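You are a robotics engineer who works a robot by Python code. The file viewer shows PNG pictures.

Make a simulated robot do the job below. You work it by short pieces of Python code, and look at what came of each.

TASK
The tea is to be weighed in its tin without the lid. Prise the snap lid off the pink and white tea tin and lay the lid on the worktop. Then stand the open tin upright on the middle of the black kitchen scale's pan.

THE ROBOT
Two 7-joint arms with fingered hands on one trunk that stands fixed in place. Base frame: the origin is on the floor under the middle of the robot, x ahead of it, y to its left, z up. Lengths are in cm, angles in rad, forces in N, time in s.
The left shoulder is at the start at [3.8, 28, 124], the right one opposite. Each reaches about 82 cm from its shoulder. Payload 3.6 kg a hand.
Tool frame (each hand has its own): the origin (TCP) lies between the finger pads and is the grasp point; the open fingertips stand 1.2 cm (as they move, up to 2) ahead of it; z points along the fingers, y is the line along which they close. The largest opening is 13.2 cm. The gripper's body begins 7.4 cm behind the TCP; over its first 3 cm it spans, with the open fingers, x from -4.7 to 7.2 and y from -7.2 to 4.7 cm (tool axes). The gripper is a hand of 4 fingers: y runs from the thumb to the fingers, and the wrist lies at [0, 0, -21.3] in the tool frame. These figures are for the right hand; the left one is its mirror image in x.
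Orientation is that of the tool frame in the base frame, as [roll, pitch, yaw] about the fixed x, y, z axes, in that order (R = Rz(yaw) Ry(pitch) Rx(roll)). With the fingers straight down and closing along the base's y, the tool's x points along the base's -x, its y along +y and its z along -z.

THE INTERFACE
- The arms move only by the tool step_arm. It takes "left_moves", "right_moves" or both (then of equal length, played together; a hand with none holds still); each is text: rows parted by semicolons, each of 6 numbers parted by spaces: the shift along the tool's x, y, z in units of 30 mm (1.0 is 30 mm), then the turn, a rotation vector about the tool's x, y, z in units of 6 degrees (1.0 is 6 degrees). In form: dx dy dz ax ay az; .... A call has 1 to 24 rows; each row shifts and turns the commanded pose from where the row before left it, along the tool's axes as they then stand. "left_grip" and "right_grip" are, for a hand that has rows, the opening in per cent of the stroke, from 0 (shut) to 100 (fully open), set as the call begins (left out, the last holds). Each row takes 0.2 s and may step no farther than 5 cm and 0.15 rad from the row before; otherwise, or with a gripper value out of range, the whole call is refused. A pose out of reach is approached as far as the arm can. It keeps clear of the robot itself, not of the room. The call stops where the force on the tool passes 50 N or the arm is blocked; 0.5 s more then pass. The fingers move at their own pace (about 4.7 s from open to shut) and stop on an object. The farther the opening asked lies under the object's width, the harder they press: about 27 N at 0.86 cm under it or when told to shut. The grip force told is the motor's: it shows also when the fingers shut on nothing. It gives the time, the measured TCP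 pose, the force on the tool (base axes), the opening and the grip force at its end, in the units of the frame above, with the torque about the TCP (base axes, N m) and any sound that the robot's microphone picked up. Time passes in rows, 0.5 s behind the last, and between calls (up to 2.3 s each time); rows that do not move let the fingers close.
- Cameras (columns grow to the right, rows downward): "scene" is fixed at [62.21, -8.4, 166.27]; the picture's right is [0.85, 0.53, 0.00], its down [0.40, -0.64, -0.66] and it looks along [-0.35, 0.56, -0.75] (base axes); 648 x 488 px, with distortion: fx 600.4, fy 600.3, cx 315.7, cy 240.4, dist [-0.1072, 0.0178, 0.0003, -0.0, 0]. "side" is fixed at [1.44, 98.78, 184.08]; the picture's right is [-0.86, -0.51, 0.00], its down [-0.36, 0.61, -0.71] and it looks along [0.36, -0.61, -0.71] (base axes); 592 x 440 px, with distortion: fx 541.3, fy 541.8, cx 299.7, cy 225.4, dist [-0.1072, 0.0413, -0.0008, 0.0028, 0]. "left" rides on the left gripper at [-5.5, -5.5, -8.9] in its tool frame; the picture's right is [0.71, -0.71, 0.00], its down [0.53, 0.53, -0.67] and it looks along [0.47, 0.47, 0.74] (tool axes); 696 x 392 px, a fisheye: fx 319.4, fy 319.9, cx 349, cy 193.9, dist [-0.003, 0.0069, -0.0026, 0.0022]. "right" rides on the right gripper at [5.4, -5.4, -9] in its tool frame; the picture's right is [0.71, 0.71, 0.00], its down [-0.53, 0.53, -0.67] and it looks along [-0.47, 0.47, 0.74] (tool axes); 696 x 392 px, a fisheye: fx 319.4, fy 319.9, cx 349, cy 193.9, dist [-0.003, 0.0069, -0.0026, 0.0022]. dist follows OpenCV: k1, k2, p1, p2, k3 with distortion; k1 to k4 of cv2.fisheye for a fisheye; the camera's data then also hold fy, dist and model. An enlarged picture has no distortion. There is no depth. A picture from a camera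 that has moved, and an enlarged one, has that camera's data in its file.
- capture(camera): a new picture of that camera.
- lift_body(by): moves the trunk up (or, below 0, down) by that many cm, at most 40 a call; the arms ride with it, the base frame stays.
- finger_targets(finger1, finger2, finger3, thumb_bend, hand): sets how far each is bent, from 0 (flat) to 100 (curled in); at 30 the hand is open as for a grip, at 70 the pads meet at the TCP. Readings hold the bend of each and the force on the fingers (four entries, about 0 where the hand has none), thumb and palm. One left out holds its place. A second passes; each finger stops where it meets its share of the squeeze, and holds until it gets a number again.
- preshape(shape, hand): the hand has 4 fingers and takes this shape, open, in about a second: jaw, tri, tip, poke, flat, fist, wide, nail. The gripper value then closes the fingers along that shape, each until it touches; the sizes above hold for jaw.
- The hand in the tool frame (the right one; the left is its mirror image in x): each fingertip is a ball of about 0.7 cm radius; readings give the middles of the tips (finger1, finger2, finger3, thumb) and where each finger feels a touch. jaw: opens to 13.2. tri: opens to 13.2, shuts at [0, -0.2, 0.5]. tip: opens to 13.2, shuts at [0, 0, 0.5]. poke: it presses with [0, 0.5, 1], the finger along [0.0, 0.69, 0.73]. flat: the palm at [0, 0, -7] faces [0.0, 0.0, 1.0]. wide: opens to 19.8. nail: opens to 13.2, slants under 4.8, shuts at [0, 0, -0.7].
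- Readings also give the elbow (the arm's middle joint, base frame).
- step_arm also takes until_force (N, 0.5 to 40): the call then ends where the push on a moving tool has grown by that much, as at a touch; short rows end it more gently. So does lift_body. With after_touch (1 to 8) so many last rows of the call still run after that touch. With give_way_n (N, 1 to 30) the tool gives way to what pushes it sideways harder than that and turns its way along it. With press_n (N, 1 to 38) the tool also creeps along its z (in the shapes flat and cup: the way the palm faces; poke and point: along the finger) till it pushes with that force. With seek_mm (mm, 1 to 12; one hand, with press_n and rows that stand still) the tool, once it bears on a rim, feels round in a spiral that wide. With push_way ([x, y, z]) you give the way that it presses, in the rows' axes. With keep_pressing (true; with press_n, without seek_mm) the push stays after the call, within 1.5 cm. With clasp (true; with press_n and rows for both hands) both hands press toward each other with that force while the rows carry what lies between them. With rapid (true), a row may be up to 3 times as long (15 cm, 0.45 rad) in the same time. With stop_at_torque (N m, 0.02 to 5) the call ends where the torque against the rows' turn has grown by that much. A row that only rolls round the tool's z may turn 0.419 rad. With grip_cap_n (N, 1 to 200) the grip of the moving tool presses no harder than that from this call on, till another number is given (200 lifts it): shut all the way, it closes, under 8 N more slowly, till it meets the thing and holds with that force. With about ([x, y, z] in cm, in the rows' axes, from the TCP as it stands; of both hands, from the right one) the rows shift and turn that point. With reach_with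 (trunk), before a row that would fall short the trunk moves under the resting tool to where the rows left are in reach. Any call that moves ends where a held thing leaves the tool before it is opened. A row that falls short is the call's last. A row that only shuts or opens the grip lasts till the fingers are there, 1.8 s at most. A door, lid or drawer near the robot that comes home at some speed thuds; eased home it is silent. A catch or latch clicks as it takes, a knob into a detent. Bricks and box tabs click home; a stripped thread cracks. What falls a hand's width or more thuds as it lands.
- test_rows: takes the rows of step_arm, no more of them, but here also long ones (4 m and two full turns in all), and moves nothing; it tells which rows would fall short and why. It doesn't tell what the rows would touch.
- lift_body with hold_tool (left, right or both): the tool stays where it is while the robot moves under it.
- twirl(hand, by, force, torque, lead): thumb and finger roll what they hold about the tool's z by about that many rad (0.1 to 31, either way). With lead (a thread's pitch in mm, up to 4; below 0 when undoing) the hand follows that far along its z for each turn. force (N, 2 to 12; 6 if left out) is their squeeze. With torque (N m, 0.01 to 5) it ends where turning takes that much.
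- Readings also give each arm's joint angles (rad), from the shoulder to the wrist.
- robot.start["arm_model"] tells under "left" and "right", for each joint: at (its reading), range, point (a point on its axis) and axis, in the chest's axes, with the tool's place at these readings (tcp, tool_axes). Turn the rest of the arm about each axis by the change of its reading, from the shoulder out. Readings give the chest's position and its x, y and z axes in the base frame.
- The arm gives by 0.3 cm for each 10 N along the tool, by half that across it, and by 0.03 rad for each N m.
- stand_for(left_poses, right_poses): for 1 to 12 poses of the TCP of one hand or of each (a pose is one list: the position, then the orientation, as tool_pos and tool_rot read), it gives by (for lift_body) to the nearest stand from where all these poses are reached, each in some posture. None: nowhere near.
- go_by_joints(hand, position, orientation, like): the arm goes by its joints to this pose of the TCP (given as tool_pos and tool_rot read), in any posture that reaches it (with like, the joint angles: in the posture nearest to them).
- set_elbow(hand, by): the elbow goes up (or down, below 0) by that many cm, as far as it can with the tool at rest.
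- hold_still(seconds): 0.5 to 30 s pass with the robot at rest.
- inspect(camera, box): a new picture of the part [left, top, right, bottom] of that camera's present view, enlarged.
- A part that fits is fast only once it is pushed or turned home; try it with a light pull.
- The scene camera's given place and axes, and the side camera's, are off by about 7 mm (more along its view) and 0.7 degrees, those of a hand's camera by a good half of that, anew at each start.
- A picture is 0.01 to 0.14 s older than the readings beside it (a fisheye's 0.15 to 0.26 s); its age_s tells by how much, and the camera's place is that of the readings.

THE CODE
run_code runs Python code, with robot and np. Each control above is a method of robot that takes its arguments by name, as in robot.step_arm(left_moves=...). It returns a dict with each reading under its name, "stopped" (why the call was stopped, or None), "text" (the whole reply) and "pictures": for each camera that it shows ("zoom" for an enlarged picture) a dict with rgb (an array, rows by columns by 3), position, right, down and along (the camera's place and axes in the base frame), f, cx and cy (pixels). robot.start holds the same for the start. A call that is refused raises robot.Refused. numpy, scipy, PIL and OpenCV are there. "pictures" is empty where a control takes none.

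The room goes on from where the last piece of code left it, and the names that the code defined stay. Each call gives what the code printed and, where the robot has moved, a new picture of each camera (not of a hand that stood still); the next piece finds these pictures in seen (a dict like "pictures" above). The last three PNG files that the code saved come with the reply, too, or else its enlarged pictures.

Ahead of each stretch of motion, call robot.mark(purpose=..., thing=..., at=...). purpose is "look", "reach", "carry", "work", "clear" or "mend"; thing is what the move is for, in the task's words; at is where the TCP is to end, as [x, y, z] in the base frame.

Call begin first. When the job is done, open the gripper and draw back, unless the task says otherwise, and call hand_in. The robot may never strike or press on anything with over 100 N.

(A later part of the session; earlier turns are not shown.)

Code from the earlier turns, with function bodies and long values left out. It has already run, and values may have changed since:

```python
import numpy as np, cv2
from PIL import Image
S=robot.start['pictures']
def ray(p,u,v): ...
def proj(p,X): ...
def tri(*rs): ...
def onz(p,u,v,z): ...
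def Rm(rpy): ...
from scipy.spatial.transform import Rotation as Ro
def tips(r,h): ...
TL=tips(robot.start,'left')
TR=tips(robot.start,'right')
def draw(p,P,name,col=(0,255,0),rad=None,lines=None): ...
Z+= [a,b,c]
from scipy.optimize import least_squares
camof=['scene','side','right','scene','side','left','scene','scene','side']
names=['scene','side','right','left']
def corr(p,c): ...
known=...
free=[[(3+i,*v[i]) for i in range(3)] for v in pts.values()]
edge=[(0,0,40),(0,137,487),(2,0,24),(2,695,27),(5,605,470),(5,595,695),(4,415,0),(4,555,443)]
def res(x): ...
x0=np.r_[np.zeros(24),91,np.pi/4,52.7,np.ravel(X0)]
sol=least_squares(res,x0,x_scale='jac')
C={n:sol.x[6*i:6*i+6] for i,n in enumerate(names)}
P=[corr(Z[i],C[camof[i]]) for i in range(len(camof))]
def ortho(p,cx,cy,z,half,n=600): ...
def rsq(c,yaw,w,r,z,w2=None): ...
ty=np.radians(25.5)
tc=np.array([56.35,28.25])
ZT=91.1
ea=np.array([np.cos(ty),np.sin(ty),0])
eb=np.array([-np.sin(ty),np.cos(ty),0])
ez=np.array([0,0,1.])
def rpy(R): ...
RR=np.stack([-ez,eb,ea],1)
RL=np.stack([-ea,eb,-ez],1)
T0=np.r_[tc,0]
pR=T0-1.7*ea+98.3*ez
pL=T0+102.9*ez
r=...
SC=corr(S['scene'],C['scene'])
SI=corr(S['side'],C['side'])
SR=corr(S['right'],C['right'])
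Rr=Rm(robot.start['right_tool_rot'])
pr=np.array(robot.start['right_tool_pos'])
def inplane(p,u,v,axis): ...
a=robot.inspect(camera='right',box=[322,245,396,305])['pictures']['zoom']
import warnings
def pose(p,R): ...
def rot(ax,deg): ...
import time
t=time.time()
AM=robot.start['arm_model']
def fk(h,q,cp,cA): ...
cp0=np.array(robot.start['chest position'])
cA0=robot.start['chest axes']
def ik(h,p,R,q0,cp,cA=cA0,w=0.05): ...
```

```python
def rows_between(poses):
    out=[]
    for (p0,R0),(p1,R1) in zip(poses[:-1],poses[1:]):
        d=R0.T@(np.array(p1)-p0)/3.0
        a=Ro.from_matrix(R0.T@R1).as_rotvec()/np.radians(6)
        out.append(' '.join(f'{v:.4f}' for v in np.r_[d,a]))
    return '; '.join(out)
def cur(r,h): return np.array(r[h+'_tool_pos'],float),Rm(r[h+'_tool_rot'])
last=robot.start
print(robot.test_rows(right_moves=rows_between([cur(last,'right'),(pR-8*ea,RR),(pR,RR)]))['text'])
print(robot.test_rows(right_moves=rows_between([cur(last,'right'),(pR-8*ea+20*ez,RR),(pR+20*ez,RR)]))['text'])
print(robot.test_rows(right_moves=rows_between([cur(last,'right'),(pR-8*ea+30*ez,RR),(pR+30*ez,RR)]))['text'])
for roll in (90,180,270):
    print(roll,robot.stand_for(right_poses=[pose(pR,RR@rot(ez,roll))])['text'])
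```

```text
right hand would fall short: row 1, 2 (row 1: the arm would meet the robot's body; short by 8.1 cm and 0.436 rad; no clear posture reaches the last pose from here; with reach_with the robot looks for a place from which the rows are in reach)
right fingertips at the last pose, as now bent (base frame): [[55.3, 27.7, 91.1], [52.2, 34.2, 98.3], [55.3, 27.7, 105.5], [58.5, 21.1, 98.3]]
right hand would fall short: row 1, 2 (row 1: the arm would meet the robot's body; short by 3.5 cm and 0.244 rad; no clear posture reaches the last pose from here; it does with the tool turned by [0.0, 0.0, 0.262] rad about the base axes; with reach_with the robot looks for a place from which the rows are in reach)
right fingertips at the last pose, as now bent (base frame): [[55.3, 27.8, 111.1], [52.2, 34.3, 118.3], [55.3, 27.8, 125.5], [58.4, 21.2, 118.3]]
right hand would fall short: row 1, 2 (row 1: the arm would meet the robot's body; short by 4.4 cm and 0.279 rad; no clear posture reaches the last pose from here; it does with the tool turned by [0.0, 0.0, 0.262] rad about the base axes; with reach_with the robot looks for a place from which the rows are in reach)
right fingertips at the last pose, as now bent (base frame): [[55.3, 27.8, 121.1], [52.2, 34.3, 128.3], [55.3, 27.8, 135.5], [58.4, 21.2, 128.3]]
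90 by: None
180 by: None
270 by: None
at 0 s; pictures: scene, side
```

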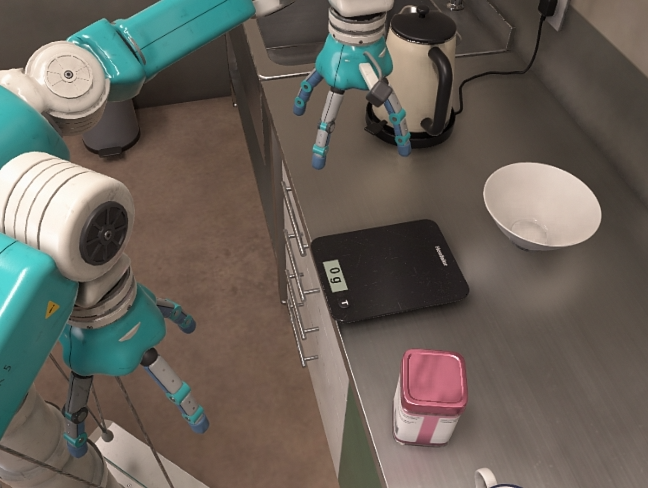

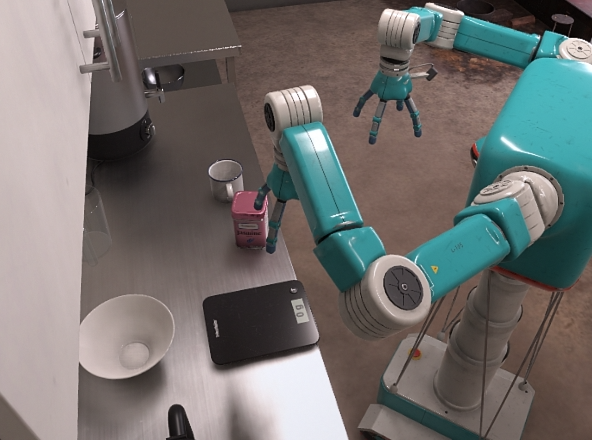

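```python
from scipy.spatial.transform import Slerp
Rdown=np.diag([-1.,1,-1])
def RD(yaw): return rot(ez,yaw)@Rdown
def RU(yaw): return rot(ez,yaw)@rot([1,0,0],180)@Rdown
def short(t): return ' | '.join(l for l in t.split('\n') if 'fingertips' not in l)[:330]
pr0,Rr0=cur(last,'right');pl0,Rl0=cur(last,'left')
for H in [(42,6),(38,4),(40,0),(34,2),(36,-4)]:
  for zb in (108,114,120):
    p=np.r_[H,zb+3.]
    path=[(pr0,Rr0)]+[(pr0+(p-pr0)*s,rot([1,0,0],180*s)@Rdown) for s in np.linspace(0,1,7)[1:]]
    a=robot.test_rows(right_moves=rows_between(path))['text']
    print(H,zb,short(a))
```

```text
(42, 6) 108 right hand would fall short: row 5, 6 (row 5: the arm would meet the robot's body; short by 0.5 cm and 0.122 rad; the last pose is in reach with the trunk moved by -15.0 cm; with reach_with the robot looks for a place from which the rows are in reach)
(42, 6) 114 right hand would fall short: row 5, 6 (row 5: the arm would meet the robot's body; short by 0.3 cm and 0.122 rad; the last pose is in reach with the trunk moved by -5.0 cm; with reach_with the robot looks for a place from which the rows are in reach)
(42, 6) 120 right hand would fall short: row 5, 6 (row 5: the arm would meet the robot's body; short by 0.2 cm and 0.07 rad; another posture of the arm reaches the last pose; with reach_with the robot looks for a place from which the rows are in reach)
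(38, 4) 108 right hand would fall short: row 6 (row 6: the arm would meet the robot's body; short by 1.1 cm and 0.436 rad; another posture of the arm reaches the last pose; with reach_with the robot looks for a place from which the rows are in reach)
(38, 4) 114 right hand would fall short: row 6 (row 6: the arm would meet the robot's body; short by 0.5 cm and 0.506 rad; another posture of the arm reaches the last pose; with reach_with the robot looks for a place from which the rows are in reach)
(38, 4) 120 right hand would fall short: row 6 (row 6: the arm would meet the robot's body; short by 0.9 cm and 0.436 rad; another posture of the arm reaches the last pose; with reach_with the robot looks for a place from which the rows are in reach)
(40, 0) 108 right hand would fall short: row 6 (row 6: the arm would meet the robot's body; short by 1.6 cm and 0.506 rad; another posture of the arm reaches the last pose; with reach_with the robot looks for a place from which the rows are in reach)
(40, 0) 114 right hand would fall short: row 6 (row 6: the arm would meet the robot's body; short by 1.0 cm and 0.436 rad; another posture of the arm reaches the last pose; with reach_with the robot looks for a place from which the rows are in reach)
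(40, 0) 120 right hand would fall short: row 6 (row 6: the arm would meet the robot's body; short by 1.5 cm and 0.506 rad; another posture of the arm reaches the last pose; with reach_with the robot looks for a place from which the rows are in reach)
(34, 2) 108 right hand would fall short: row 6 (row 6: the arm would meet the robot's body; short by 1.1 cm and 0.454 rad; another posture of the arm reaches the last pose; with reach_with the robot looks for a place from which the rows are in reach)
(34, 2) 114 right hand would fall short: row 6 (row 6: the arm would meet the robot's body; short by 0.5 cm and 0.436 rad; another posture of the arm reaches the last pose; with reach_with the robot looks for a place from which the rows are in reach)
(34, 2) 120 right hand would fall short: row 6 (row 6: the arm would meet the robot's body; short by 1.0 cm and 0.506 rad; another posture of the arm reaches the last pose; with reach_with the robot looks for a place from which the rows are in reach)
(36, -4) 108 right hand would fall short: row 6 (row 6: the arm would meet the robot's body; short by 1.2 cm and 0.332 rad; another posture of the arm reaches the last pose; with reach_with the robot looks for a place from which the rows are in reach)
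(36, -4) 114 right hand would fall short: row 6 (row 6: the arm would meet the robot's body; short by 1.1 cm and 0.367 rad; another posture of the arm reaches the last pose; with reach_with the robot looks for a place from which the rows are in reach)
(36, -4) 120 right hand would fall short: row 6 (row 6: the arm would meet the robot's body; short by 1.3 cm and 0.384 rad; another posture of the arm reaches the last pose; with reach_with the robot looks for a place from which the rows are in reach)
at 0 s; pictures: scene, side
```

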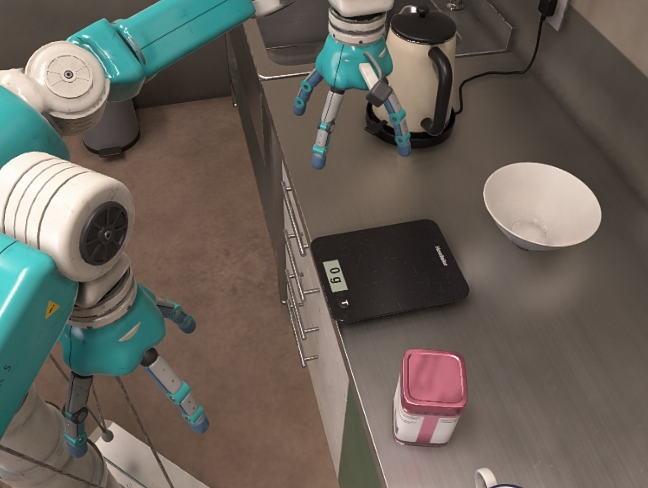

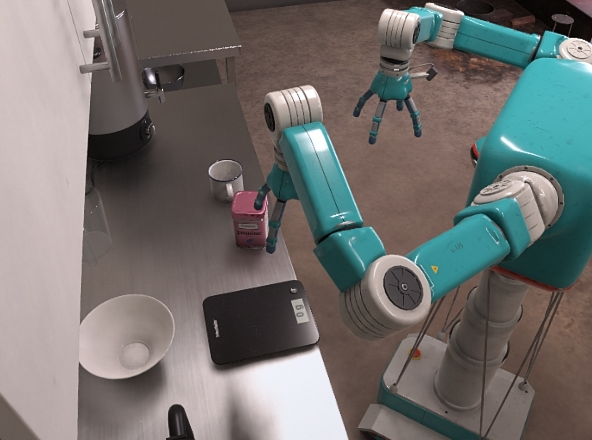

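```python
def flip_path(p0,R0,p1,axis,yaw,n=12):
    w0=p0-21.3*R0[:,2];w1=p1-21.3*ez;out=[(p0,R0)]
    for s in np.linspace(0,1,n+1)[1:]:
        R=rot(axis,180*s)@Rdown@rot(ez,yaw*s)
        out.append((w0+(w1-w0)*s+21.3*R[:,2],R))
    return out
for H in [(42,4),(40,0)]:
  for zb in (112,118):
    for ax in ([1,0,0],[1,-1,0],[0,-1,0]):
      for yaw in (-90,0,90):
        path=flip_path(pr0,Rr0,np.r_[H,zb+3.],ax,yaw)
        a=robot.test_rows(right_moves=rows_between(path))['text']
        print(H,zb,ax,yaw,short(a)[:200])
    for yaw in (25.5,0,-30,-60):
        a=robot.test_rows(left_moves=rows_between([(pl0,Rl0),(pL+7*ez,RL),(pL,RL),(pL+10*ez,RL),(np.r_[H,zb+18.],RD(yaw)),(np.r_[H,zb+9.],RD(yaw))]))['text']
        print('   L',H,zb,yaw,short(a)[:200])
```

```text
(42, 4) 112 [1, 0, 0] -90 every row is in reach
(42, 4) 112 [1, 0, 0] 0 every row is in reach
(42, 4) 112 [1, 0, 0] 90 every row is in reach
(42, 4) 112 [1, -1, 0] -90 every row is in reach
(42, 4) 112 [1, -1, 0] 0 every row is in reach
(42, 4) 112 [1, -1, 0] 90 right hand would fall short: row 10, 11, 12 (row 10: joint 7 at its end (1 is at the shoulder); short by 1.9 cm and 0.157 rad; another posture of the arm reaches the last pose; with reach_with the rob
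(42, 4) 112 [0, -1, 0] -90 every row is in reach
(42, 4) 112 [0, -1, 0] 0 every row is in reach
(42, 4) 112 [0, -1, 0] 90 every row is in reach
   L (42, 4) 112 25.5 left hand would fall short: row 4, 5 (row 4: the arm would meet the other arm; short by 4.3 cm and 0.0 rad; the last pose is in reach with the trunk moved by -20.0 cm; with reach_with the robot looks 
   L (42, 4) 112 0 left hand would fall short: row 4, 5 (row 4: the arm would meet the other arm; short by 4.4 cm and 0.052 rad; the last pose is in reach with the trunk moved by -20.0 cm; with reach_with the robot look
   L (42, 4) 112 -30 left hand would fall short: row 4, 5 (row 4: the arm would meet the other arm; short by 3.5 cm and 0.105 rad; the last pose is in reach with the trunk moved by -20.0 cm; with reach_with the robot look
   L (42, 4) 112 -60 left hand would fall short: row 4, 5 (row 4: the arm would meet the other arm; short by 2.4 cm and 0.105 rad; the last pose is in reach with the trunk moved by -20.0 cm; with reach_with the robot look
(42, 4) 118 [1, 0, 0] -90 every row is in reach
(42, 4) 118 [1, 0, 0] 0 right hand would fall short: row 8, 9, 10, 11, 12 (row 8: the arm would meet the robot's body; short by 0.8 cm and 0.07 rad; another posture of the arm reaches the last pose; with reach_with the robot
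(42, 4) 118 [1, 0, 0] 90 right hand would fall short: row 9, 10, 11, 12 (row 9: the arm would meet the robot's body; short by 3.0 cm and 0.227 rad; another posture of the arm reaches the last pose; with reach_with the robot l
(42, 4) 118 [1, -1, 0] -90 every row is in reach
(42, 4) 118 [1, -1, 0] 0 every row is in reach
(42, 4) 118 [1, -1, 0] 90 right hand would fall short: row 10, 11, 12 (row 10: joint 7 at its end (1 is at the shoulder); short by 0.9 cm and 0.07 rad; another posture of the arm reaches the last pose; with reach_with the robo
(42, 4) 118 [0, -1, 0] -90 every row is in reach
(42, 4) 118 [0, -1, 0] 0 every row is in reach
(42, 4) 118 [0, -1, 0] 90 every row is in reach
   L (42, 4) 118 25.5 left hand would fall short: row 4, 5 (row 4: the arm would meet the other arm; short by 8.0 cm and 0.0 rad; the last pose is in reach with the trunk moved by 15.0 cm; with reach_with the robot looks f
   L (42, 4) 118 0 left hand would fall short: row 4, 5 (row 4: the arm would meet the other arm; short by 7.3 cm and 0.087 rad; the last pose is in reach with the trunk moved by 15.0 cm; with reach_with the robot looks
   L (42, 4) 118 -30 left hand would fall short: row 4, 5 (row 4: the arm would meet the other arm; short by 4.0 cm and 0.105 rad; the last pose is in reach with the trunk moved by 15.0 cm; with reach_with the robot looks
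   L (42, 4) 118 -60 left hand would fall short: row 4, 5 (row 4: the arm would meet the other arm; short by 5.8 cm and 0.244 rad; the last pose is in reach with the trunk moved by 15.0 cm; with reach_with the robot looks
(40, 0) 112 [1, 0, 0] -90 every row is in reach
(40, 0) 112 [1, 0, 0] 0 every row is in reach
(40, 0) 112 [1, 0, 0] 90 every row is in reach
(40, 0) 112 [1, -1, 0] -90 every row is in reach
(40, 0) 112 [1, -1, 0] 0 every row is in reach
(40, 0) 112 [1, -1, 0] 90 right hand would fall short: row 10, 11, 12 (row 10: joint 7 at its end (1 is at the shoulder); short by 0.6 cm and 0.052 rad; another posture of the arm reaches the last pose; with reach_with the rob
(40, 0) 112 [0, -1, 0] -90 every row is in reach
(40, 0) 112 [0, -1, 0] 0 every row is in reach
(40, 0) 112 [0, -1, 0] 90 every row is in reach
   L (40, 0) 112 25.5 left hand would fall short: row 4, 5 (row 4: the arm would meet the other arm; short by 7.9 cm and 0.0 rad; the last pose is in reach with the trunk moved by -20.0 cm; with reach_with the robot looks 
   L (40, 0) 112 0 left hand would fall short: row 4, 5 (row 4: the arm would meet the other arm; short by 7.6 cm and 0.087 rad; the last pose is in reach with the trunk moved by -20.0 cm; with reach_with the robot look
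   L (40, 0) 112 -30 left hand would fall short: row 4, 5 (row 4: the arm would meet the other arm; short by 8.1 cm and 0.209 rad; the last pose is in reach with the trunk moved by -20.0 cm; with reach_with the robot look
   L (40, 0) 112 -60 left hand would fall short: row 4, 5 (row 4: the arm would meet the other arm; short by 7.5 cm and 0.314 rad; the last pose is in reach with the trunk moved by -20.0 cm; with reach_with the robot look
(40, 0) 118 [1, 0, 0] -90 every row is in reach
(40, 0) 118 [1, 0, 0] 0 every row is in reach
(40, 0) 118 [1, 0, 0] 90 every row is in reach
(40, 0) 118 [1, -1, 0] -90 every row is in reach
(40, 0) 118 [1, -1, 0] 0 every row is in reach
(40, 0) 118 [1, -1, 0] 90 right hand would fall short: row 11, 12 (row 11: joint 7 at its end (1 is at the shoulder); short by 4.2 cm and 0.244 rad; another posture of the arm reaches the last pose; with reach_with the robot l
(40, 0) 118 [0, -1, 0] -90 every row is in reach
(40, 0) 118 [0, -1, 0] 0 every row is in reach
(40, 0) 118 [0, -1, 0] 90 every row is in reach
   L (40, 0) 118 25.5 left hand would fall short: row 4, 5 (row 4: the arm would meet the other arm; short by 11.6 cm and 0.0 rad; no clear posture reaches the last pose from here; with reach_with the robot looks for a pla
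   L (40, 0) 118 0 left hand would fall short: row 4, 5 (row 4: the arm would meet the other arm; short by 11.5 cm and 0.122 rad; the last pose is in reach with the trunk moved by -15.0 cm; with reach_with the robot loo
   L (40, 0) 118 -30 left hand would fall short: row 4, 5 (row 4: the arm would meet the other arm; short by 9.8 cm and 0.244 rad; the last pose is in reach with the trunk moved by -15.0 cm; with reach_with the robot look
   L (40, 0) 118 -60 left hand would fall short: row 4, 5 (row 4: the arm would meet the other arm; short by 8.7 cm and 0.332 rad; no clear posture reaches the last pose from here; with reach_with the robot looks for a pl
at 0 s; pictures: scene, side
```

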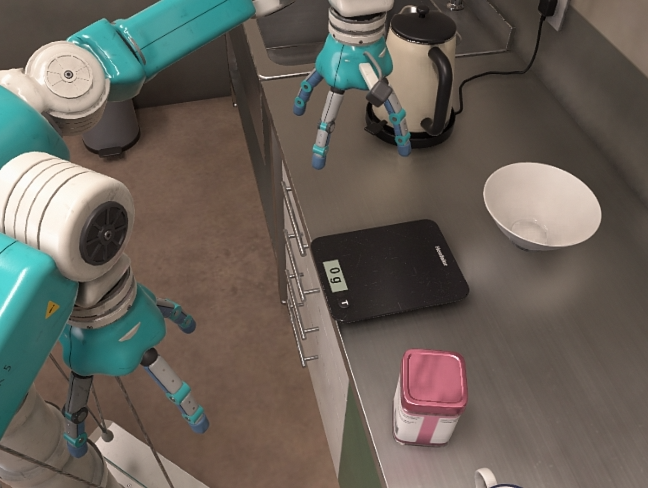

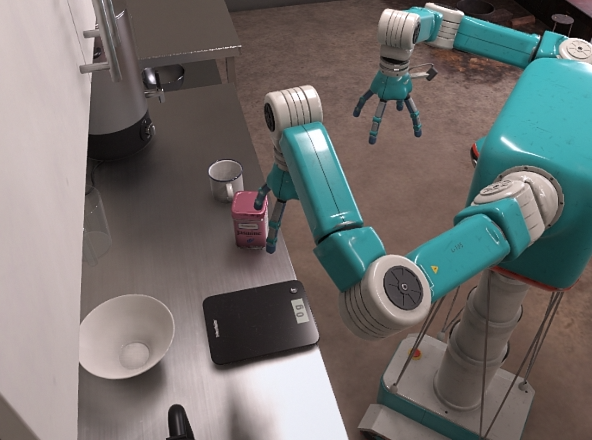

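```python
def lerp(a,b,s):
    rv=Ro.from_matrix(a[1].T@b[1]).as_rotvec()
    return a[0]+(b[0]-a[0])*s, a[1]@Ro.from_rotvec(rv*s).as_matrix()
for H,zb in [((42,4),112),((42,6),112),((40,6),110),((40,4),110),((38,4),108),((42,8),115)]:
  for ax,yw in (([1,-1,0],0),([1,-1,0],-90),([1,0,0],0)):
    pa=flip_path(pr0,Rr0,np.r_[H,zb+3.],ax,yw)
    la=[lerp((pl0,Rl0),(pL+7*ez,RL),s) for s in np.linspace(0,1,13)]
    yaw=0
    la+=[(pL,RL),(pL+10*ez,RL),(np.r_[H,zb+18.],RD(yaw)),(np.r_[H,zb+12.],RD(yaw)),(np.r_[H,zb+16.],RD(yaw)),(np.r_[57,31,100],RD(20)),(np.r_[57,31,92.9],RD(20)),(np.r_[57,31,100],RD(20)),(np.r_[H,zb+16.],RD(yaw)),(np.r_[H,zb+9.5],RD(yaw)),(np.r_[H,zb+16.],RD(yaw)),(np.r_[41.5,48.4,110],RD(45)),(np.r_[41.5,48.4,102],RD(45))]
    la=la[:25]
    pa+= [pa[-1]]*(len(la)-len(pa))
    a=robot.test_rows(left_moves=rows_between(la),right_moves=rows_between(pa))['text']
    print(H,zb,ax,yw,short(a))
```

```text
(42, 4) 112 [1, -1, 0] 0 every row is in reach
(42, 4) 112 [1, -1, 0] -90 every row is in reach
(42, 4) 112 [1, 0, 0] 0 every row is in reach
(42, 6) 112 [1, -1, 0] 0 right hand would fall short: row 12, 13, 14, 15, 16, 17, 18, 19, 20, 21, 22, 23, 24 (row 12: the arm would meet the robot's body; short by 2.9 cm and 0.14 rad; the last pose is in reach with the trunk moved by -10.0 cm; with reach_with the robot looks for a place from which the rows are in reach)
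(42, 6) 112 [1, -1, 0] -90 right hand would fall short: row 12, 13, 14, 15, 16, 17, 18, 19, 20, 21, 22, 23, 24 (row 12: the arm would meet the robot's body; short by 3.4 cm and 0.157 rad; the last pose is in reach with the trunk moved by -10.0 cm; with reach_with the robot looks for a place from which the rows are in reach)
(42, 6) 112 [1, 0, 0] 0 right hand would fall short: row 8, 9, 10, 11, 12, 13, 14, 15, 16, 17, 18, 19, 20, 21, 22, 23, 24 (row 8: the arm would meet the robot's body; short by 1.9 cm and 0.209 rad; the last pose is in reach with the trunk moved by -10.0 cm; with reach_with the robot looks for a place from which the rows are in reach)
(40, 6) 110 [1, -1, 0] 0 right hand would fall short: row 12, 13, 14, 15, 16, 17, 18, 19, 20, 21, 22, 23, 24 (row 12: the arm would meet the robot's body; short by 3.0 cm and 0.14 rad; the last pose is in reach with the trunk moved by -10.0 cm; with reach_with the robot looks for a place from which the rows are in reach)
(40, 6) 110 [1, -1, 0] -90 right hand would fall short: row 12, 13, 14, 15, 16, 17, 18, 19, 20, 21, 22, 23, 24 (row 12: the arm would meet the robot's body; short by 3.0 cm and 0.14 rad; the last pose is in reach with the trunk moved by -10.0 cm; with reach_with the robot looks for a place from which the rows are in reach)
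(40, 6) 110 [1, 0, 0] 0 right hand would fall short: row 12, 13, 14, 15, 16, 17, 18, 19, 20, 21, 22, 23, 24 (row 12: the arm would meet the robot's body; short by 3.3 cm and 0.122 rad; the last pose is in reach with the trunk moved by -10.0 cm; with reach_with the robot looks for a place from which the rows are in reach)
(40, 4) 110 [1, -1, 0] 0 every row is in reach
(40, 4) 110 [1, -1, 0] -90 every row is in reach
(40, 4) 110 [1, 0, 0] 0 every row is in reach
(38, 4) 108 [1, -1, 0] 0 every row is in reach
(38, 4) 108 [1, -1, 0] -90 every row is in reach
(38, 4) 108 [1, 0, 0] 0 every row is in reach
(42, 8) 115 [1, -1, 0] 0 right hand would fall short: row 12, 13, 14, 15, 16, 17, 18, 19, 20, 21, 22, 23, 24 (row 12: the arm would meet the robot's body; short by 3.8 cm and 0.192 rad; the last pose is in reach with the trunk moved by -10.0 cm; with reach_with the robot looks for a place from which the rows are in reach)
(42, 8) 115 [1, -1, 0] -90 right hand would fall short: row 12, 13, 14, 15, 16, 17, 18, 19, 20, 21, 22, 23, 24 (row 12: the arm would meet the robot's body; short by 3.8 cm and 0.192 rad; the last pose is in reach with the trunk moved by -10.0 cm; with reach_with the robot looks for a place from which the rows are in reach)
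(42, 8) 115 [1, 0, 0] 0 right hand would fall short: row 8, 9, 10, 11, 12, 13, 14, 15, 16, 17, 18, 19, 20, 21, 22, 23, 24 (row 8: the arm would meet the robot's body; short by 1.9 cm and 0.209 rad; the last pose is in reach with the trunk moved by -10.0 cm; with reach_with the robot looks for a place from which the rows are in reach)
at 0 s; pictures: scene, side
```

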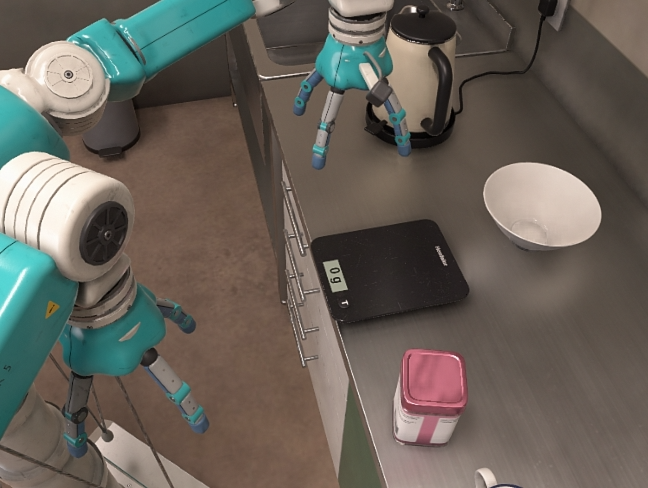

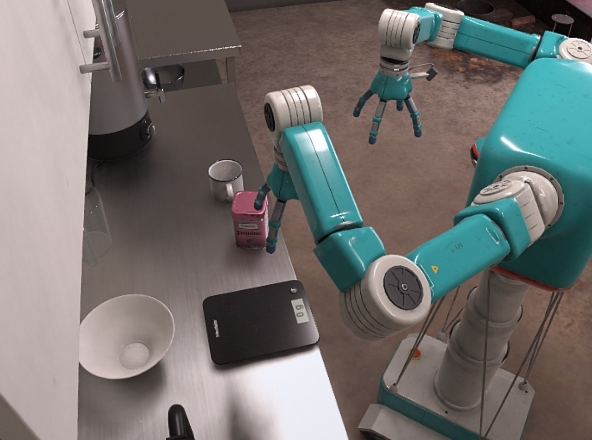

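```python
def ease(n,k=2):
    v=np.array([min(1,(i+.7)/(k+.5),(n-1-i+.7)/(k+.5)) for i in range(n)]);return np.r_[0,np.cumsum(v)/v.sum()]
def bez(ctrl,ss):
    ctrl=np.array(ctrl,float);t=np.linspace(0,1,400)[:,None,None];Q=np.repeat(ctrl[None],400,0)
    while Q.shape[1]>1: Q=Q[:,:-1]*(1-t)+Q[:,1:]*t
    Q=Q[:,0];L=np.r_[0,np.cumsum(np.linalg.norm(np.diff(Q,axis=0),axis=1))]
    return np.stack([np.interp(np.array(ss)*L[-1],L,Q[:,i]) for i in range(3)],1)
def curve(a,b,mids,n,k=2):
    ss=ease(n,k);Q=bez([a[0],*mids,b[0]],ss)
    return [(q,lerp(a,b,s)[1]) for q,s in zip(Q,ss)]
H=np.array([40.,2.]);zb=110.
def flip2(axis,yaw,k):
    out=[];p1=np.r_[H,zb+3.]
    for s in ease(24,1):
        R=rot(axis,180*s)@Rdown@rot(ez,yaw*s)
        z=R[:,2]*np.array([1,1,0])
        out.append((pr0+(p1-pr0)*s+k*21.3*z,R))
    out[0]=(pr0,Rr0);return out
pre=(T0+107.5*ez,RL)
la=curve((pl0,Rl0),pre,[T0+117*ez],24,4)
tipsT=np.array([[7.3,0,.5],[0,7.3,.5],[-7.3,0,.5],[0,-7.3,.5],[0,0,-9],[0,0,-21]])
for ax in ([1,0,0],[1,-.5,0],[1,-1,0]):
  for yaw in (0,-30):
    for k in (0,.3,.6,1):
        pa=flip2(ax,yaw,k)
        d=min(np.linalg.norm((a[0]+tipsT@a[1].T)[:,None]-(b[0]+tipsT@b[1].T)[None],axis=2).min() for a,b in zip(la,pa))
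        st=max(Ro.from_matrix(a[1].T@b[1]).magnitude() for a,b in zip(pa[:-1],pa[1:]))
        print(ax,yaw,k,round(d,1),round(st,3),short(robot.test_rows(left_moves=rows_between(la),right_moves=rows_between(pa))['text'])[:160])
```

```text
[1, 0, 0] 0 0 19.1 0.137 right hand would fall short: row 21, 22, 23, 24 (row 21: the arm would meet the robot's body; short by 0.3 cm and 0.14 rad; another posture of the arm reaches t
[1, 0, 0] 0 0.3 16.8 0.137 right hand would fall short: row 19, 21, 22, 23, 24 (row 19: the arm would meet the robot's body; short by 0.4 cm and 0.07 rad; another posture of the arm reach
[1, 0, 0] 0 0.6 11.7 0.137 every row is in reach
[1, 0, 0] 0 1 4.9 0.137 every row is in reach
[1, 0, 0] -30 0 18.3 0.139 right hand would fall short: row 20, 21, 22, 23, 24 (row 20: the arm would meet the robot's body; short by 0.2 cm and 0.052 rad; another posture of the arm reac
[1, 0, 0] -30 0.3 15.8 0.139 right hand would fall short: row 19, 21, 22, 23, 24 (row 19: the arm would meet the robot's body; short by 0.8 cm and 0.122 rad; another posture of the arm reac
[1, 0, 0] -30 0.6 11.8 0.139 every row is in reach
[1, 0, 0] -30 1 4.5 0.139 every row is in reach
[1, -0.5, 0] 0 0 19.6 0.137 every row is in reach
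[1, -0.5, 0] 0 0.3 17.1 0.137 every row is in reach
[1, -0.5, 0] 0 0.6 12.7 0.137 right hand would fall short: row 21 (row 21: the arm would meet the robot's body; short by 1.6 cm and 0.14 rad; the last pose is in reach with the trunk moved b
[1, -0.5, 0] 0 1 6.0 0.137 right hand would fall short: row 16 (row 16: the arm would meet the robot's body; short by 0.7 cm and 0.07 rad; the last pose is in reach with the trunk moved b
[1, -0.5, 0] -30 0 19.9 0.139 every row is in reach
[1, -0.5, 0] -30 0.3 17.1 0.139 every row is in reach
[1, -0.5, 0] -30 0.6 12.7 0.139 right hand would fall short: row 20 (row 20: the arm would meet the robot's body; short by 1.3 cm and 0.122 rad; another posture of the arm reaches the last pos
[1, -0.5, 0] -30 1 5.7 0.139 right hand would fall short: row 16 (row 16: the arm would meet the robot's body; short by 1.2 cm and 0.105 rad; another posture of the arm reaches the last pos
[1, -1, 0] 0 0 19.2 0.137 every row is in reach
[1, -1, 0] 0 0.3 16.1 0.137 every row is in reach
[1, -1, 0] 0 0.6 12.3 0.137 every row is in reach
[1, -1, 0] 0 1 6.3 0.137 every row is in reach
[1, -1, 0] -30 0 18.3 0.139 every row is in reach
[1, -1, 0] -30 0.3 15.9 0.139 every row is in reach
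[1, -1, 0] -30 0.6 12.1 0.139 every row is in reach
[1, -1, 0] -30 1 4.8 0.139 every row is in reach
at 0 s; pictures: scene, side
```

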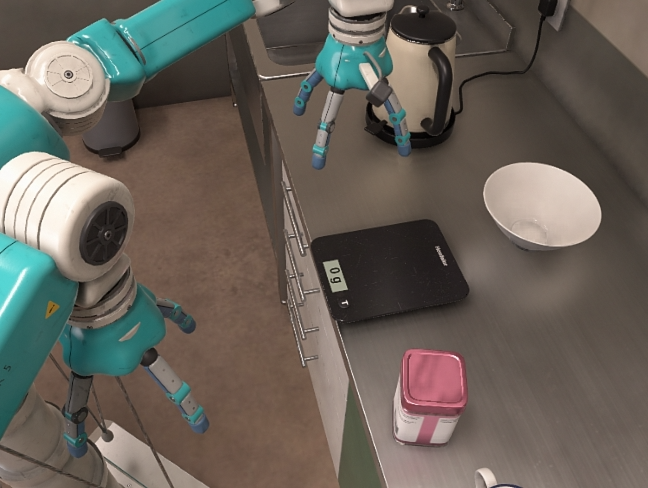

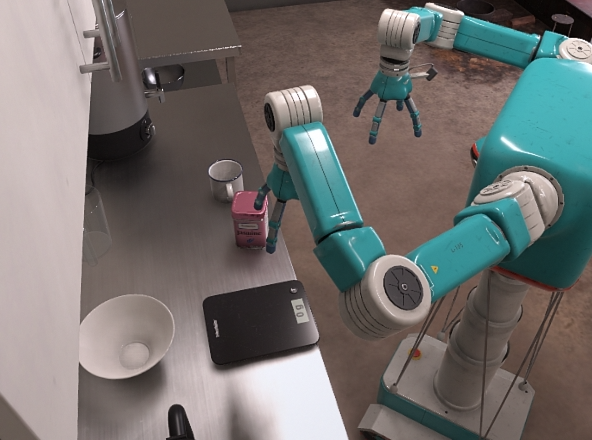

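```python
def show(r,hs=('left','right')):
    print('t',r['clock'],'stopped',r['stopped'])
    for h in hs:
        for k in ('tool_pos','tool_rot','contact_force','wrist_torque','finger_gap','grip_force','bend','finger forces','fingertips','joint angles','elbow'):
            if h+'_'+k in r: print(' ',h,k,r[h+'_'+k])
pa=flip2([1,-1,0],0,.3)
robot.mark(purpose='reach',thing='snap lid of the pink and white tea tin',at=[56.35,28.25,103.0])
last=robot.step_arm(left_moves=rows_between(la),right_moves=rows_between(pa),left_grip=72,right_grip=80)
print(last['text'])
cmd={'left':la[-1],'right':pa[-1]}
```

```text
clock: 6.0
left_tool_pos: [56.2, 28.13, 107.59]
left_tool_rot: [3.141, 0.001, -2.701]
left_contact_force: [0.6, -0.1, -0.6]
left_wrist_torque: [0.01, 0.0, 0.0]
left_finger_gap: 9.33
left_grip_force: 0.2
left_shape: jaw
left_bend: [41.0, 41.0, 41.0, 42.0]
left_finger forces: [0.0, 0.0, 0.1, 0.0, 0.1, 0.1]
left_fingertips: [[-5.36, 0.01, 0.55], [0.01, 5.41, 0.43], [5.39, -0.02, 0.57], [0.09, -5.43, 0.51]]
left_joint angles: [1.415, 0.888, -1.134, 1.25, -1.569, 1.674, -0.483]
left_elbow: [31.44, 42.74, 126.14]
right_tool_pos: [40.08, 2.01, 112.95]
right_tool_rot: [0.0, 0.001, 1.573]
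right_contact_force: [0.0, 0.4, 0.6]
right_wrist_torque: [0.0, 0.01, 0.02]
right_finger_gap: 10.41
right_grip_force: 0.0
right_shape: jaw
right_bend: [38.0, 38.0, 38.0, 39.0]
right_finger forces: [0.0, 0.1, 0.0, 0.0, 0.0, 0.0]
right_fingertips: [[5.89, -0.05, 0.53], [-0.06, 5.89, 0.53], [-5.88, -0.06, 0.51], [0.02, -5.94, 0.57]]
right_joint angles: [0.85, -0.045, -1.213, 0.876, -2.335, -1.876, 2.058]
right_elbow: [25.49, -20.89, 102.73]
left joints allow a turn about the tool's z of: [2.443, -3.491]
right joints allow a turn about the tool's z of: [1.047, -1.571]
trunk travel left (down, up): [-50.8, 16.8]
chest position: [0.37, -0.09, 123.1]
chest axes: [[1.0, 0.0, -0.0097], [0.0, 1.0, 0.0], [0.0097, 0.0, 1.0]]
at 6 s; pictures: scene, right, left, side
```

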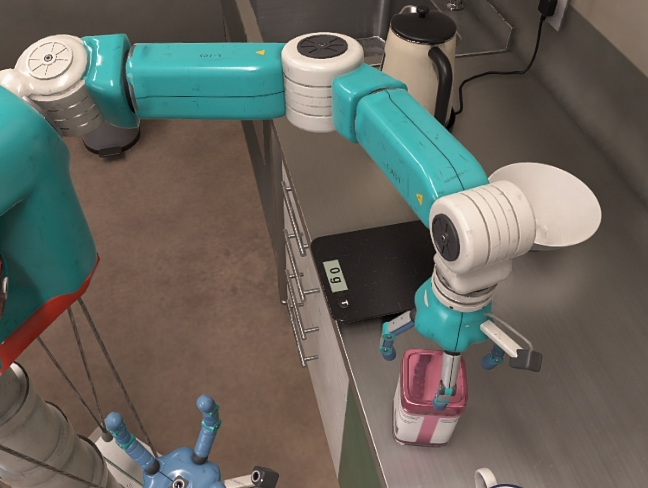

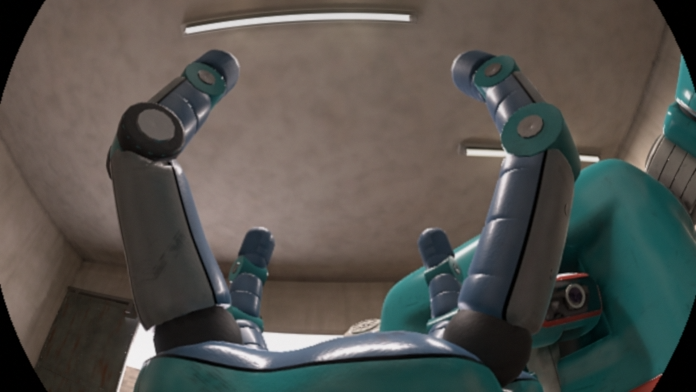

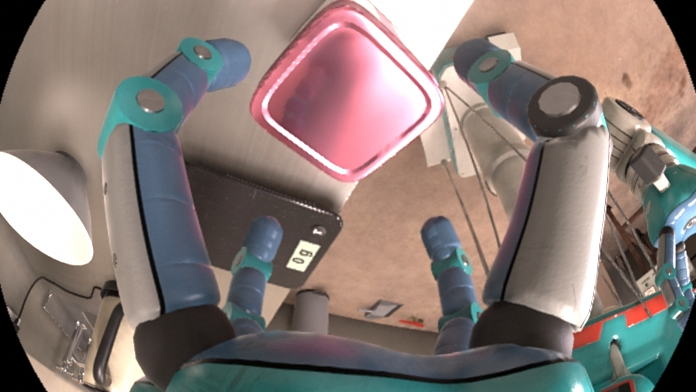

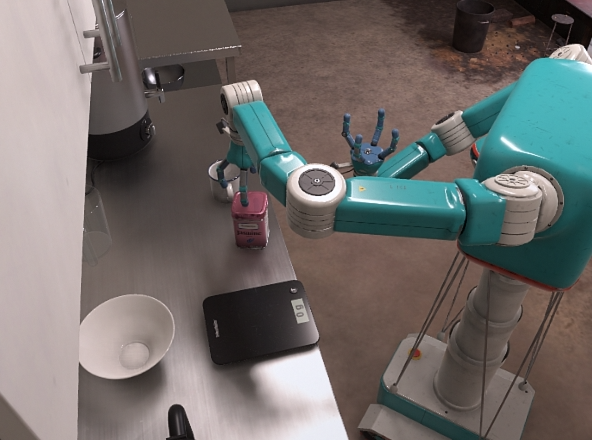

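```python
def zoom(cam,box):
    return corr(robot.inspect(camera=cam,box=box)['pictures']['zoom'],C[cam])
def both(p,name,T,lines):
    im=draw(p,T,None,rad=.7,col=(255,255,0));q=dict(p);q['rgb']=im;draw(q,None,name,lines=lines)
TL1=tips(last,'left');TR1=tips(last,'right');r1=last
rawa=robot.inspect(camera='left',box=[190,0,510,270])['pictures']['zoom']
rawb=robot.inspect(camera='scene',box=[370,320,520,450])['pictures']['zoom']
rawc=robot.inspect(camera='side',box=[205,170,295,255])['pictures']['zoom']
ln=[rsq(tc,ty,7.4,1.4,102.6),rsq(tc,ty,7.5,1.4,101.0)]
both(corr(rawa,C['left']),'a.png',TL1,ln)
both(corr(rawb,C['scene']),'b.png',TL1,ln)
both(rawa,'c.png',TL1,ln)
```

```text
at 6 s; pictures: a.png, b.png, c.png
```

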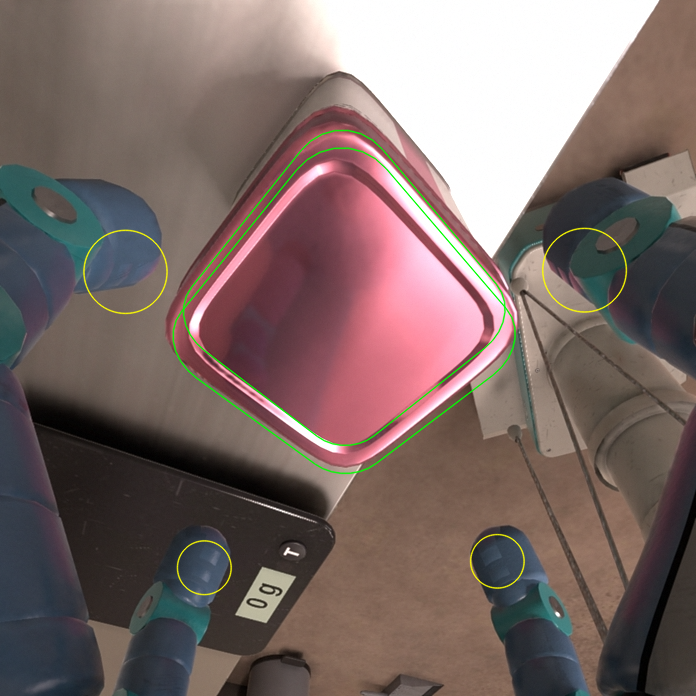

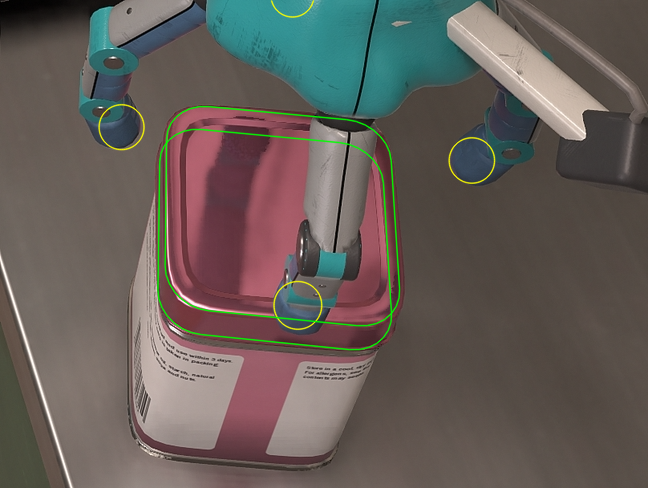

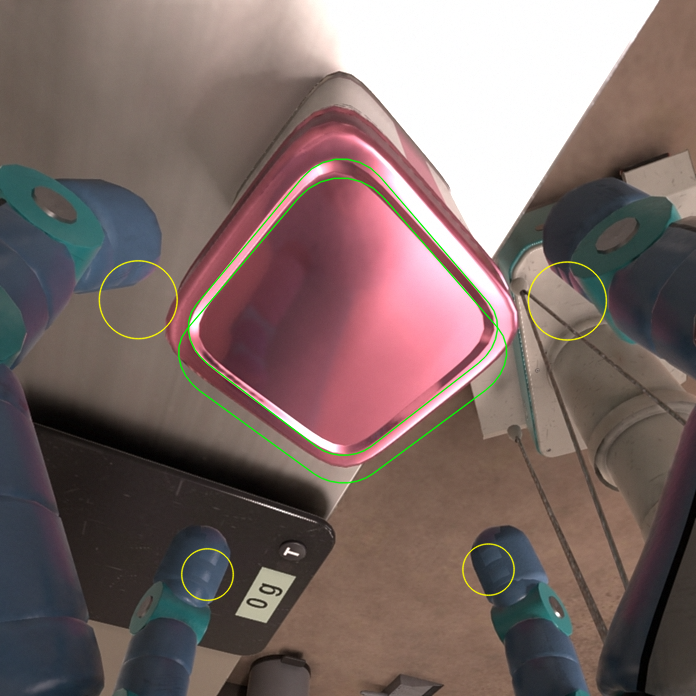

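```python
sa=robot.inspect(camera='scene',box=[392,340,476,425])['pictures']['zoom']
Z=Z[:9]+[rawa,rawb,sa,S['left'],S['right'],r1['pictures']['right']]
camof=camof[:9]+['left','scene','scene','left','right','right']
known2=known+[(9,TL1[0],113,232),(9,TL1[3],592,230),(9,TL1[1],200,557),(9,TL1[2],501,557),(10,TL1[0],474,160),(10,TL1[2],116,125),(10,TL1[3],300,308),
 (12,TL[0],185,27),(12,TL[3],520,26),(12,TL[1],245,249),(12,TL[2],458,248),
 (13,TR[3],189,47),(13,TR[0],502,48),(13,TR[2],246,253),(13,TR[1],447,254),
 (14,TR1[3],218,71),(14,TR1[0],473,72),(14,TR1[2],259,241),(14,TR1[1],433,242)]
inner=[(9,341,174),(9,200,330),(9,484,323),(9,344,446),(9,270,402),(9,415,399),(9,262,234),(9,420,231),
 (11,300,86),(11,180,200),(11,185,280),(11,320,341),(11,472,220),(11,190,92),(11,452,118),(11,466,336),(11,207,317),
 (1,300,104),(1,237,140),(1,290,181),(1,252,104),(1,234,173),(2,365,466),(2,262,459),(2,300,598),(2,216,578),(2,405,603)]
def sd(X,c,yaw,w,r):
    d=X[:2]-c;q=np.abs([d[0]*np.cos(yaw)+d[1]*np.sin(yaw),-d[0]*np.sin(yaw)+d[1]*np.cos(yaw)])-(w/2-r)
    return np.linalg.norm(np.maximum(q,0))+min(max(q),0)-r
def res2(x):
    C={n:x[6*i:6*i+6] for i,n in enumerate(names)}
    P=[corr(Z[i],C[camof[i]]) for i in range(len(camof))]
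    r=[]
    for n in names:
        s=1 if n in('scene','side') else .7
        r+=list(C[n][:3]/(np.array([.4,.4,.8])*s))+list(C[n][3:]/(0.0075*s))
    def e(i,X,u,v):
        d=(X-P[i]['position'])@P[i]['along']
        return (proj(P[i],X)[0]-[u,v])*d/P[i]['f']
    for i,X,u,v in known2: r+=list(e(i,X,u,v)/.13)
    for k,f in enumerate(free[:-1]):
        for i,u,v in f: r+=list(e(i,x[27+3*k:30+3*k],u,v)/.1)
    ze,ang,dd=x[24:27]
    for i,u,v in edge:
        X=onz(P[i],u,v,ze); r.append((X[0]*np.cos(ang)+X[1]*np.sin(ang)-dd)/.1)
    m=x[-6:]
    for i,u,v in inner: r.append(sd(onz(P[i],u,v,m[2]),m[:2],m[3],m[4],m[5])/.08)
    return np.array(r)
x0=np.r_[sol.x[:-3],tc,102.5,ty,5.8,1.1]
s2=least_squares(res2,x0,x_scale='jac')
C={n:s2.x[6*i:6*i+6] for i,n in enumerate(names)}
for n in names: print(n,C[n][:3],np.degrees(C[n][3:]))
print(s2.x[24:27],s2.x[27:-6].reshape(-1,3),s2.x[-6:],np.degrees(s2.x[-3]),s2.cost)
P=[corr(Z[i],C[camof[i]]) for i in range(len(camof))]
tc=s2.x[-6:-4].copy();zi=s2.x[-4];ty=s2.x[-3]
ln=[rsq(tc,ty,s2.x[-2],s2.x[-1],zi),rsq(tc,ty,7.4,1.6,zi),rsq(tc,ty,7.55,1.6,zi-1.5),rsq(tc,ty,7.35,1.5,zi-11.4)]
both(P[9],'a.png',TL1,ln);both(P[0],'b.png',[],ln);both(P[2],'c.png',[],ln)
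```

```text
Traceback (most recent call last):
  File "code16", line 3, in <module>
    Z=Z[:9]+[rawa,rawb,sa,S['left'],S['right'],r1['pictures']['right']]
                                               ~~~~~~~~~~~~~~^^^^^^^^^
KeyError: 'right'
at 6 s; pictures: 150_zoom.png
```

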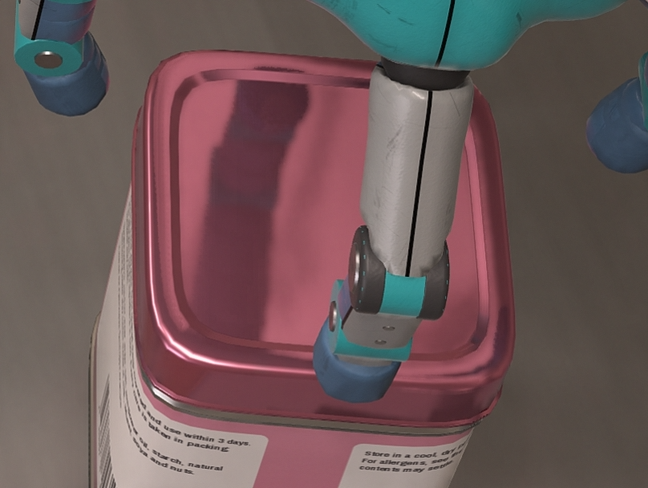

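```python
rc=robot.capture(camera='right')['pictures']['right']
Z=Z[:9]+[rawa,rawb,sa,S['left'],S['right'],rc]
camof=camof[:9]+['left','scene','scene','left','right','right']
known2=known+[(9,TL1[0],113,232),(9,TL1[3],592,230),(9,TL1[1],200,557),(9,TL1[2],501,557),(10,TL1[0],474,160),(10,TL1[2],116,125),(10,TL1[3],300,308),
 (12,TL[0],185,27),(12,TL[3],520,26),(12,TL[1],245,249),(12,TL[2],458,248),
 (13,TR[3],189,47),(13,TR[0],502,48),(13,TR[2],246,253),(13,TR[1],447,254),
 (14,TR1[3],218,71),(14,TR1[0],473,72),(14,TR1[2],259,241),(14,TR1[1],433,242)]
inner=[(9,341,174),(9,200,330),(9,484,323),(9,344,446),(9,270,402),(9,415,399),(9,262,234),(9,420,231),
 (11,300,86),(11,180,200),(11,185,280),(11,320,341),(11,472,220),(11,190,92),(11,452,118),(11,466,336),(11,207,317),
 (1,300,104),(1,237,140),(1,290,181),(1,252,104),(1,234,173),(2,365,466),(2,262,459),(2,300,598),(2,216,578),(2,405,603)]
def sd(X,c,yaw,w,r):
    d=X[:2]-c;q=np.abs([d[0]*np.cos(yaw)+d[1]*np.sin(yaw),-d[0]*np.sin(yaw)+d[1]*np.cos(yaw)])-(w/2-r)
    return np.linalg.norm(np.maximum(q,0))+min(max(q),0)-r
def res2(x):
    C={n:x[6*i:6*i+6] for i,n in enumerate(names)}
    P=[corr(Z[i],C[camof[i]]) for i in range(len(camof))]
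    r=[]
    for n in names:
        s=1 if n in('scene','side') else .7
        r+=list(C[n][:3]/(np.array([.4,.4,.8])*s))+list(C[n][3:]/(0.0075*s))
    def e(i,X,u,v):
        d=(X-P[i]['position'])@P[i]['along']
        return (proj(P[i],X)[0]-[u,v])*d/P[i]['f']
    for i,X,u,v in known2: r+=list(e(i,X,u,v)/.13)
    for k,f in enumerate(free[:-1]):
        for i,u,v in f: r+=list(e(i,x[27+3*k:30+3*k],u,v)/.1)
    ze,ang,dd=x[24:27]
    for i,u,v in edge:
        X=onz(P[i],u,v,ze); r.append((X[0]*np.cos(ang)+X[1]*np.sin(ang)-dd)/.1)
    m=x[-6:]
    for i,u,v in inner: r.append(sd(onz(P[i],u,v,m[2]),m[:2],m[3],m[4],m[5])/.08)
    return np.array(r)
x0=np.r_[sol.x[:-3],tc,102.5,ty,5.8,1.1]
s2=least_squares(res2,x0,x_scale='jac')
C={n:s2.x[6*i:6*i+6] for i,n in enumerate(names)}
for n in names: print(n,C[n][:3],np.degrees(C[n][3:]))
print(s2.x[24:27],s2.x[27:-6].reshape(-1,3),s2.x[-6:],np.degrees(s2.x[-3]),s2.cost)
P=[corr(Z[i],C[camof[i]]) for i in range(len(camof))]
tc=s2.x[-6:-4].copy();zi=s2.x[-4];ty=s2.x[-3]
ln=[rsq(tc,ty,s2.x[-2],s2.x[-1],zi),rsq(tc,ty,7.4,1.6,zi),rsq(tc,ty,7.55,1.6,zi-1.5),rsq(tc,ty,7.35,1.5,zi-11.4)]
both(P[9],'a.png',TL1,ln);both(P[0],'b.png',[],ln);both(P[2],'c.png',[],ln)
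```

```text
scene [-0.2   0.11  0.25] [0.33 0.72 0.4 ]
side [ 0.23  0.19 -1.39] [ 0.06 -0.06  0.04]
right [ 0.11  0.21 -0.03] [ 0.36  0.14 -0.04]
left [-0.02  0.68  1.04] [ 0.4  -0.29  0.12]
[91.24  0.78 52.89] [[31.98 43.43 92.82]
 [33.69 45.13 92.77]
 [37.94 40.84 92.79]
 [36.22 39.17 92.78]
 [38.82 38.28 93.06]
 [46.04 56.02 92.65]
 [48.73 53.15 92.66]] [ 56.33  28.36 102.61   0.48   6.04   1.21] 27.281338627738542 36.049755638699516
at 6 s; pictures: a.png, b.png, c.png
```

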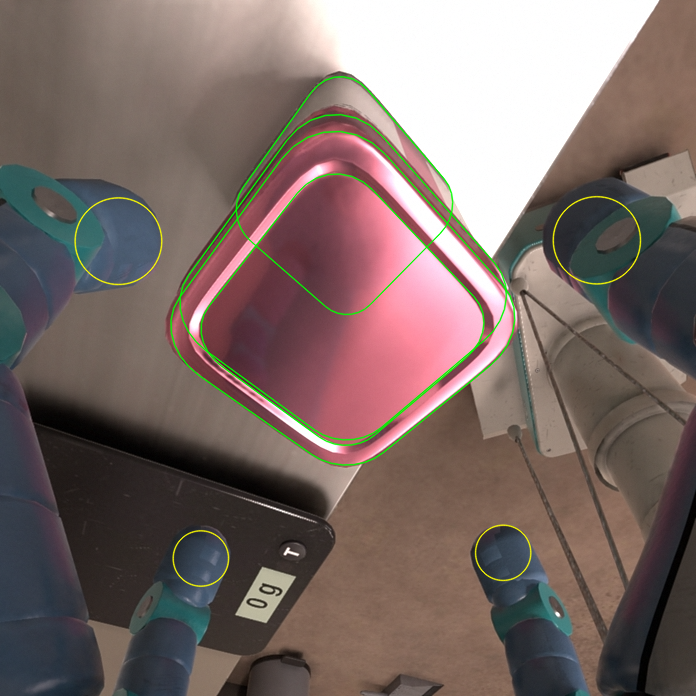

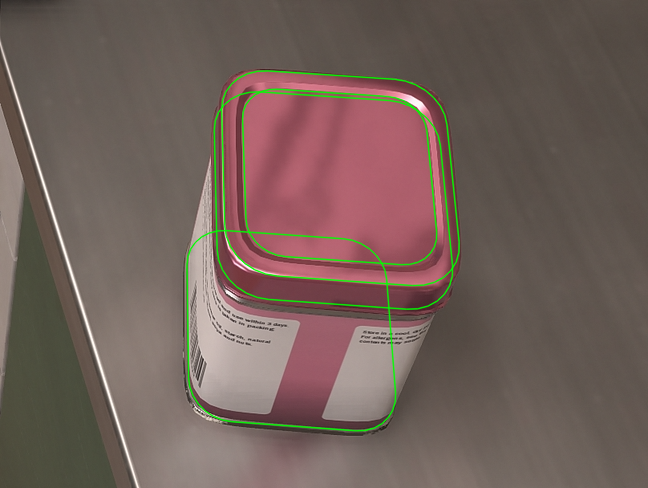

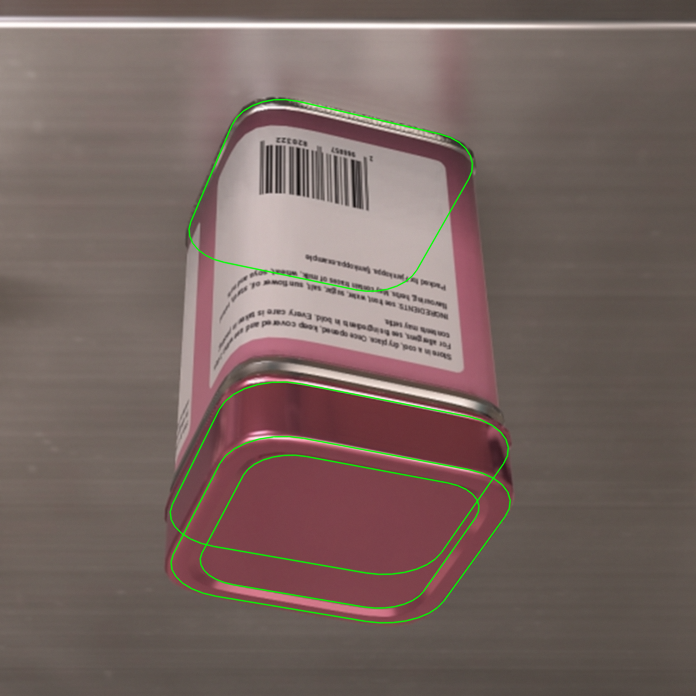

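```python
T0=np.r_[tc,0]
g=(T0+102.15*ez,RD(26.6))
a=lerp(cur(last,'left'),cmd['left'],.3)
path=curve(a,g,[],6,2)
robot.mark(purpose='reach',thing='snap lid of the pink and white tea tin',at=[float(v) for v in g[0]])
last=robot.step_arm(left_moves=rows_between(path),left_grip=66)
cmd['left']=g
show(last,['left'])
ln=[rsq(tc,ty,7.55,1.6,101.05)]
both(zoom('left',[170,0,530,300]),'a.png',tips(last,'left'),[])
both(zoom('scene',[375,335,495,440]),'b.png',tips(last,'left'),[])
both(zoom('side',[215,180,285,250]),'c.png',tips(last,'left'),[])
```

```text
t 7.4 stopped None
  left tool_pos [56.35, 28.33, 102.23]
  left tool_rot [3.141, -0.006, -2.675]
  left contact_force [-0.6, -0.5, 0.0]
  left wrist_torque [-0.04, -0.03, 0.01]
  left finger_gap 8.58
  left grip_force 0.1
  left bend [44.0, 44.0, 44.0, 44.0]
  left finger forces [0.1, 0.1, 0.0, 0.0, 0.1, 0.0]
  left fingertips [[-5.03, 0.01, 0.56], [0.01, 4.97, 0.44], [5.02, -0.06, 0.51], [0.0, -5.0, 0.5]]
  left joint angles [1.335, 0.862, -1.164, 1.241, -1.613, 1.585, -0.466]
  left elbow [31.31, 43.17, 123.69]
at 7 s; pictures: scene, left, side, a.png, b.png, c.png
```

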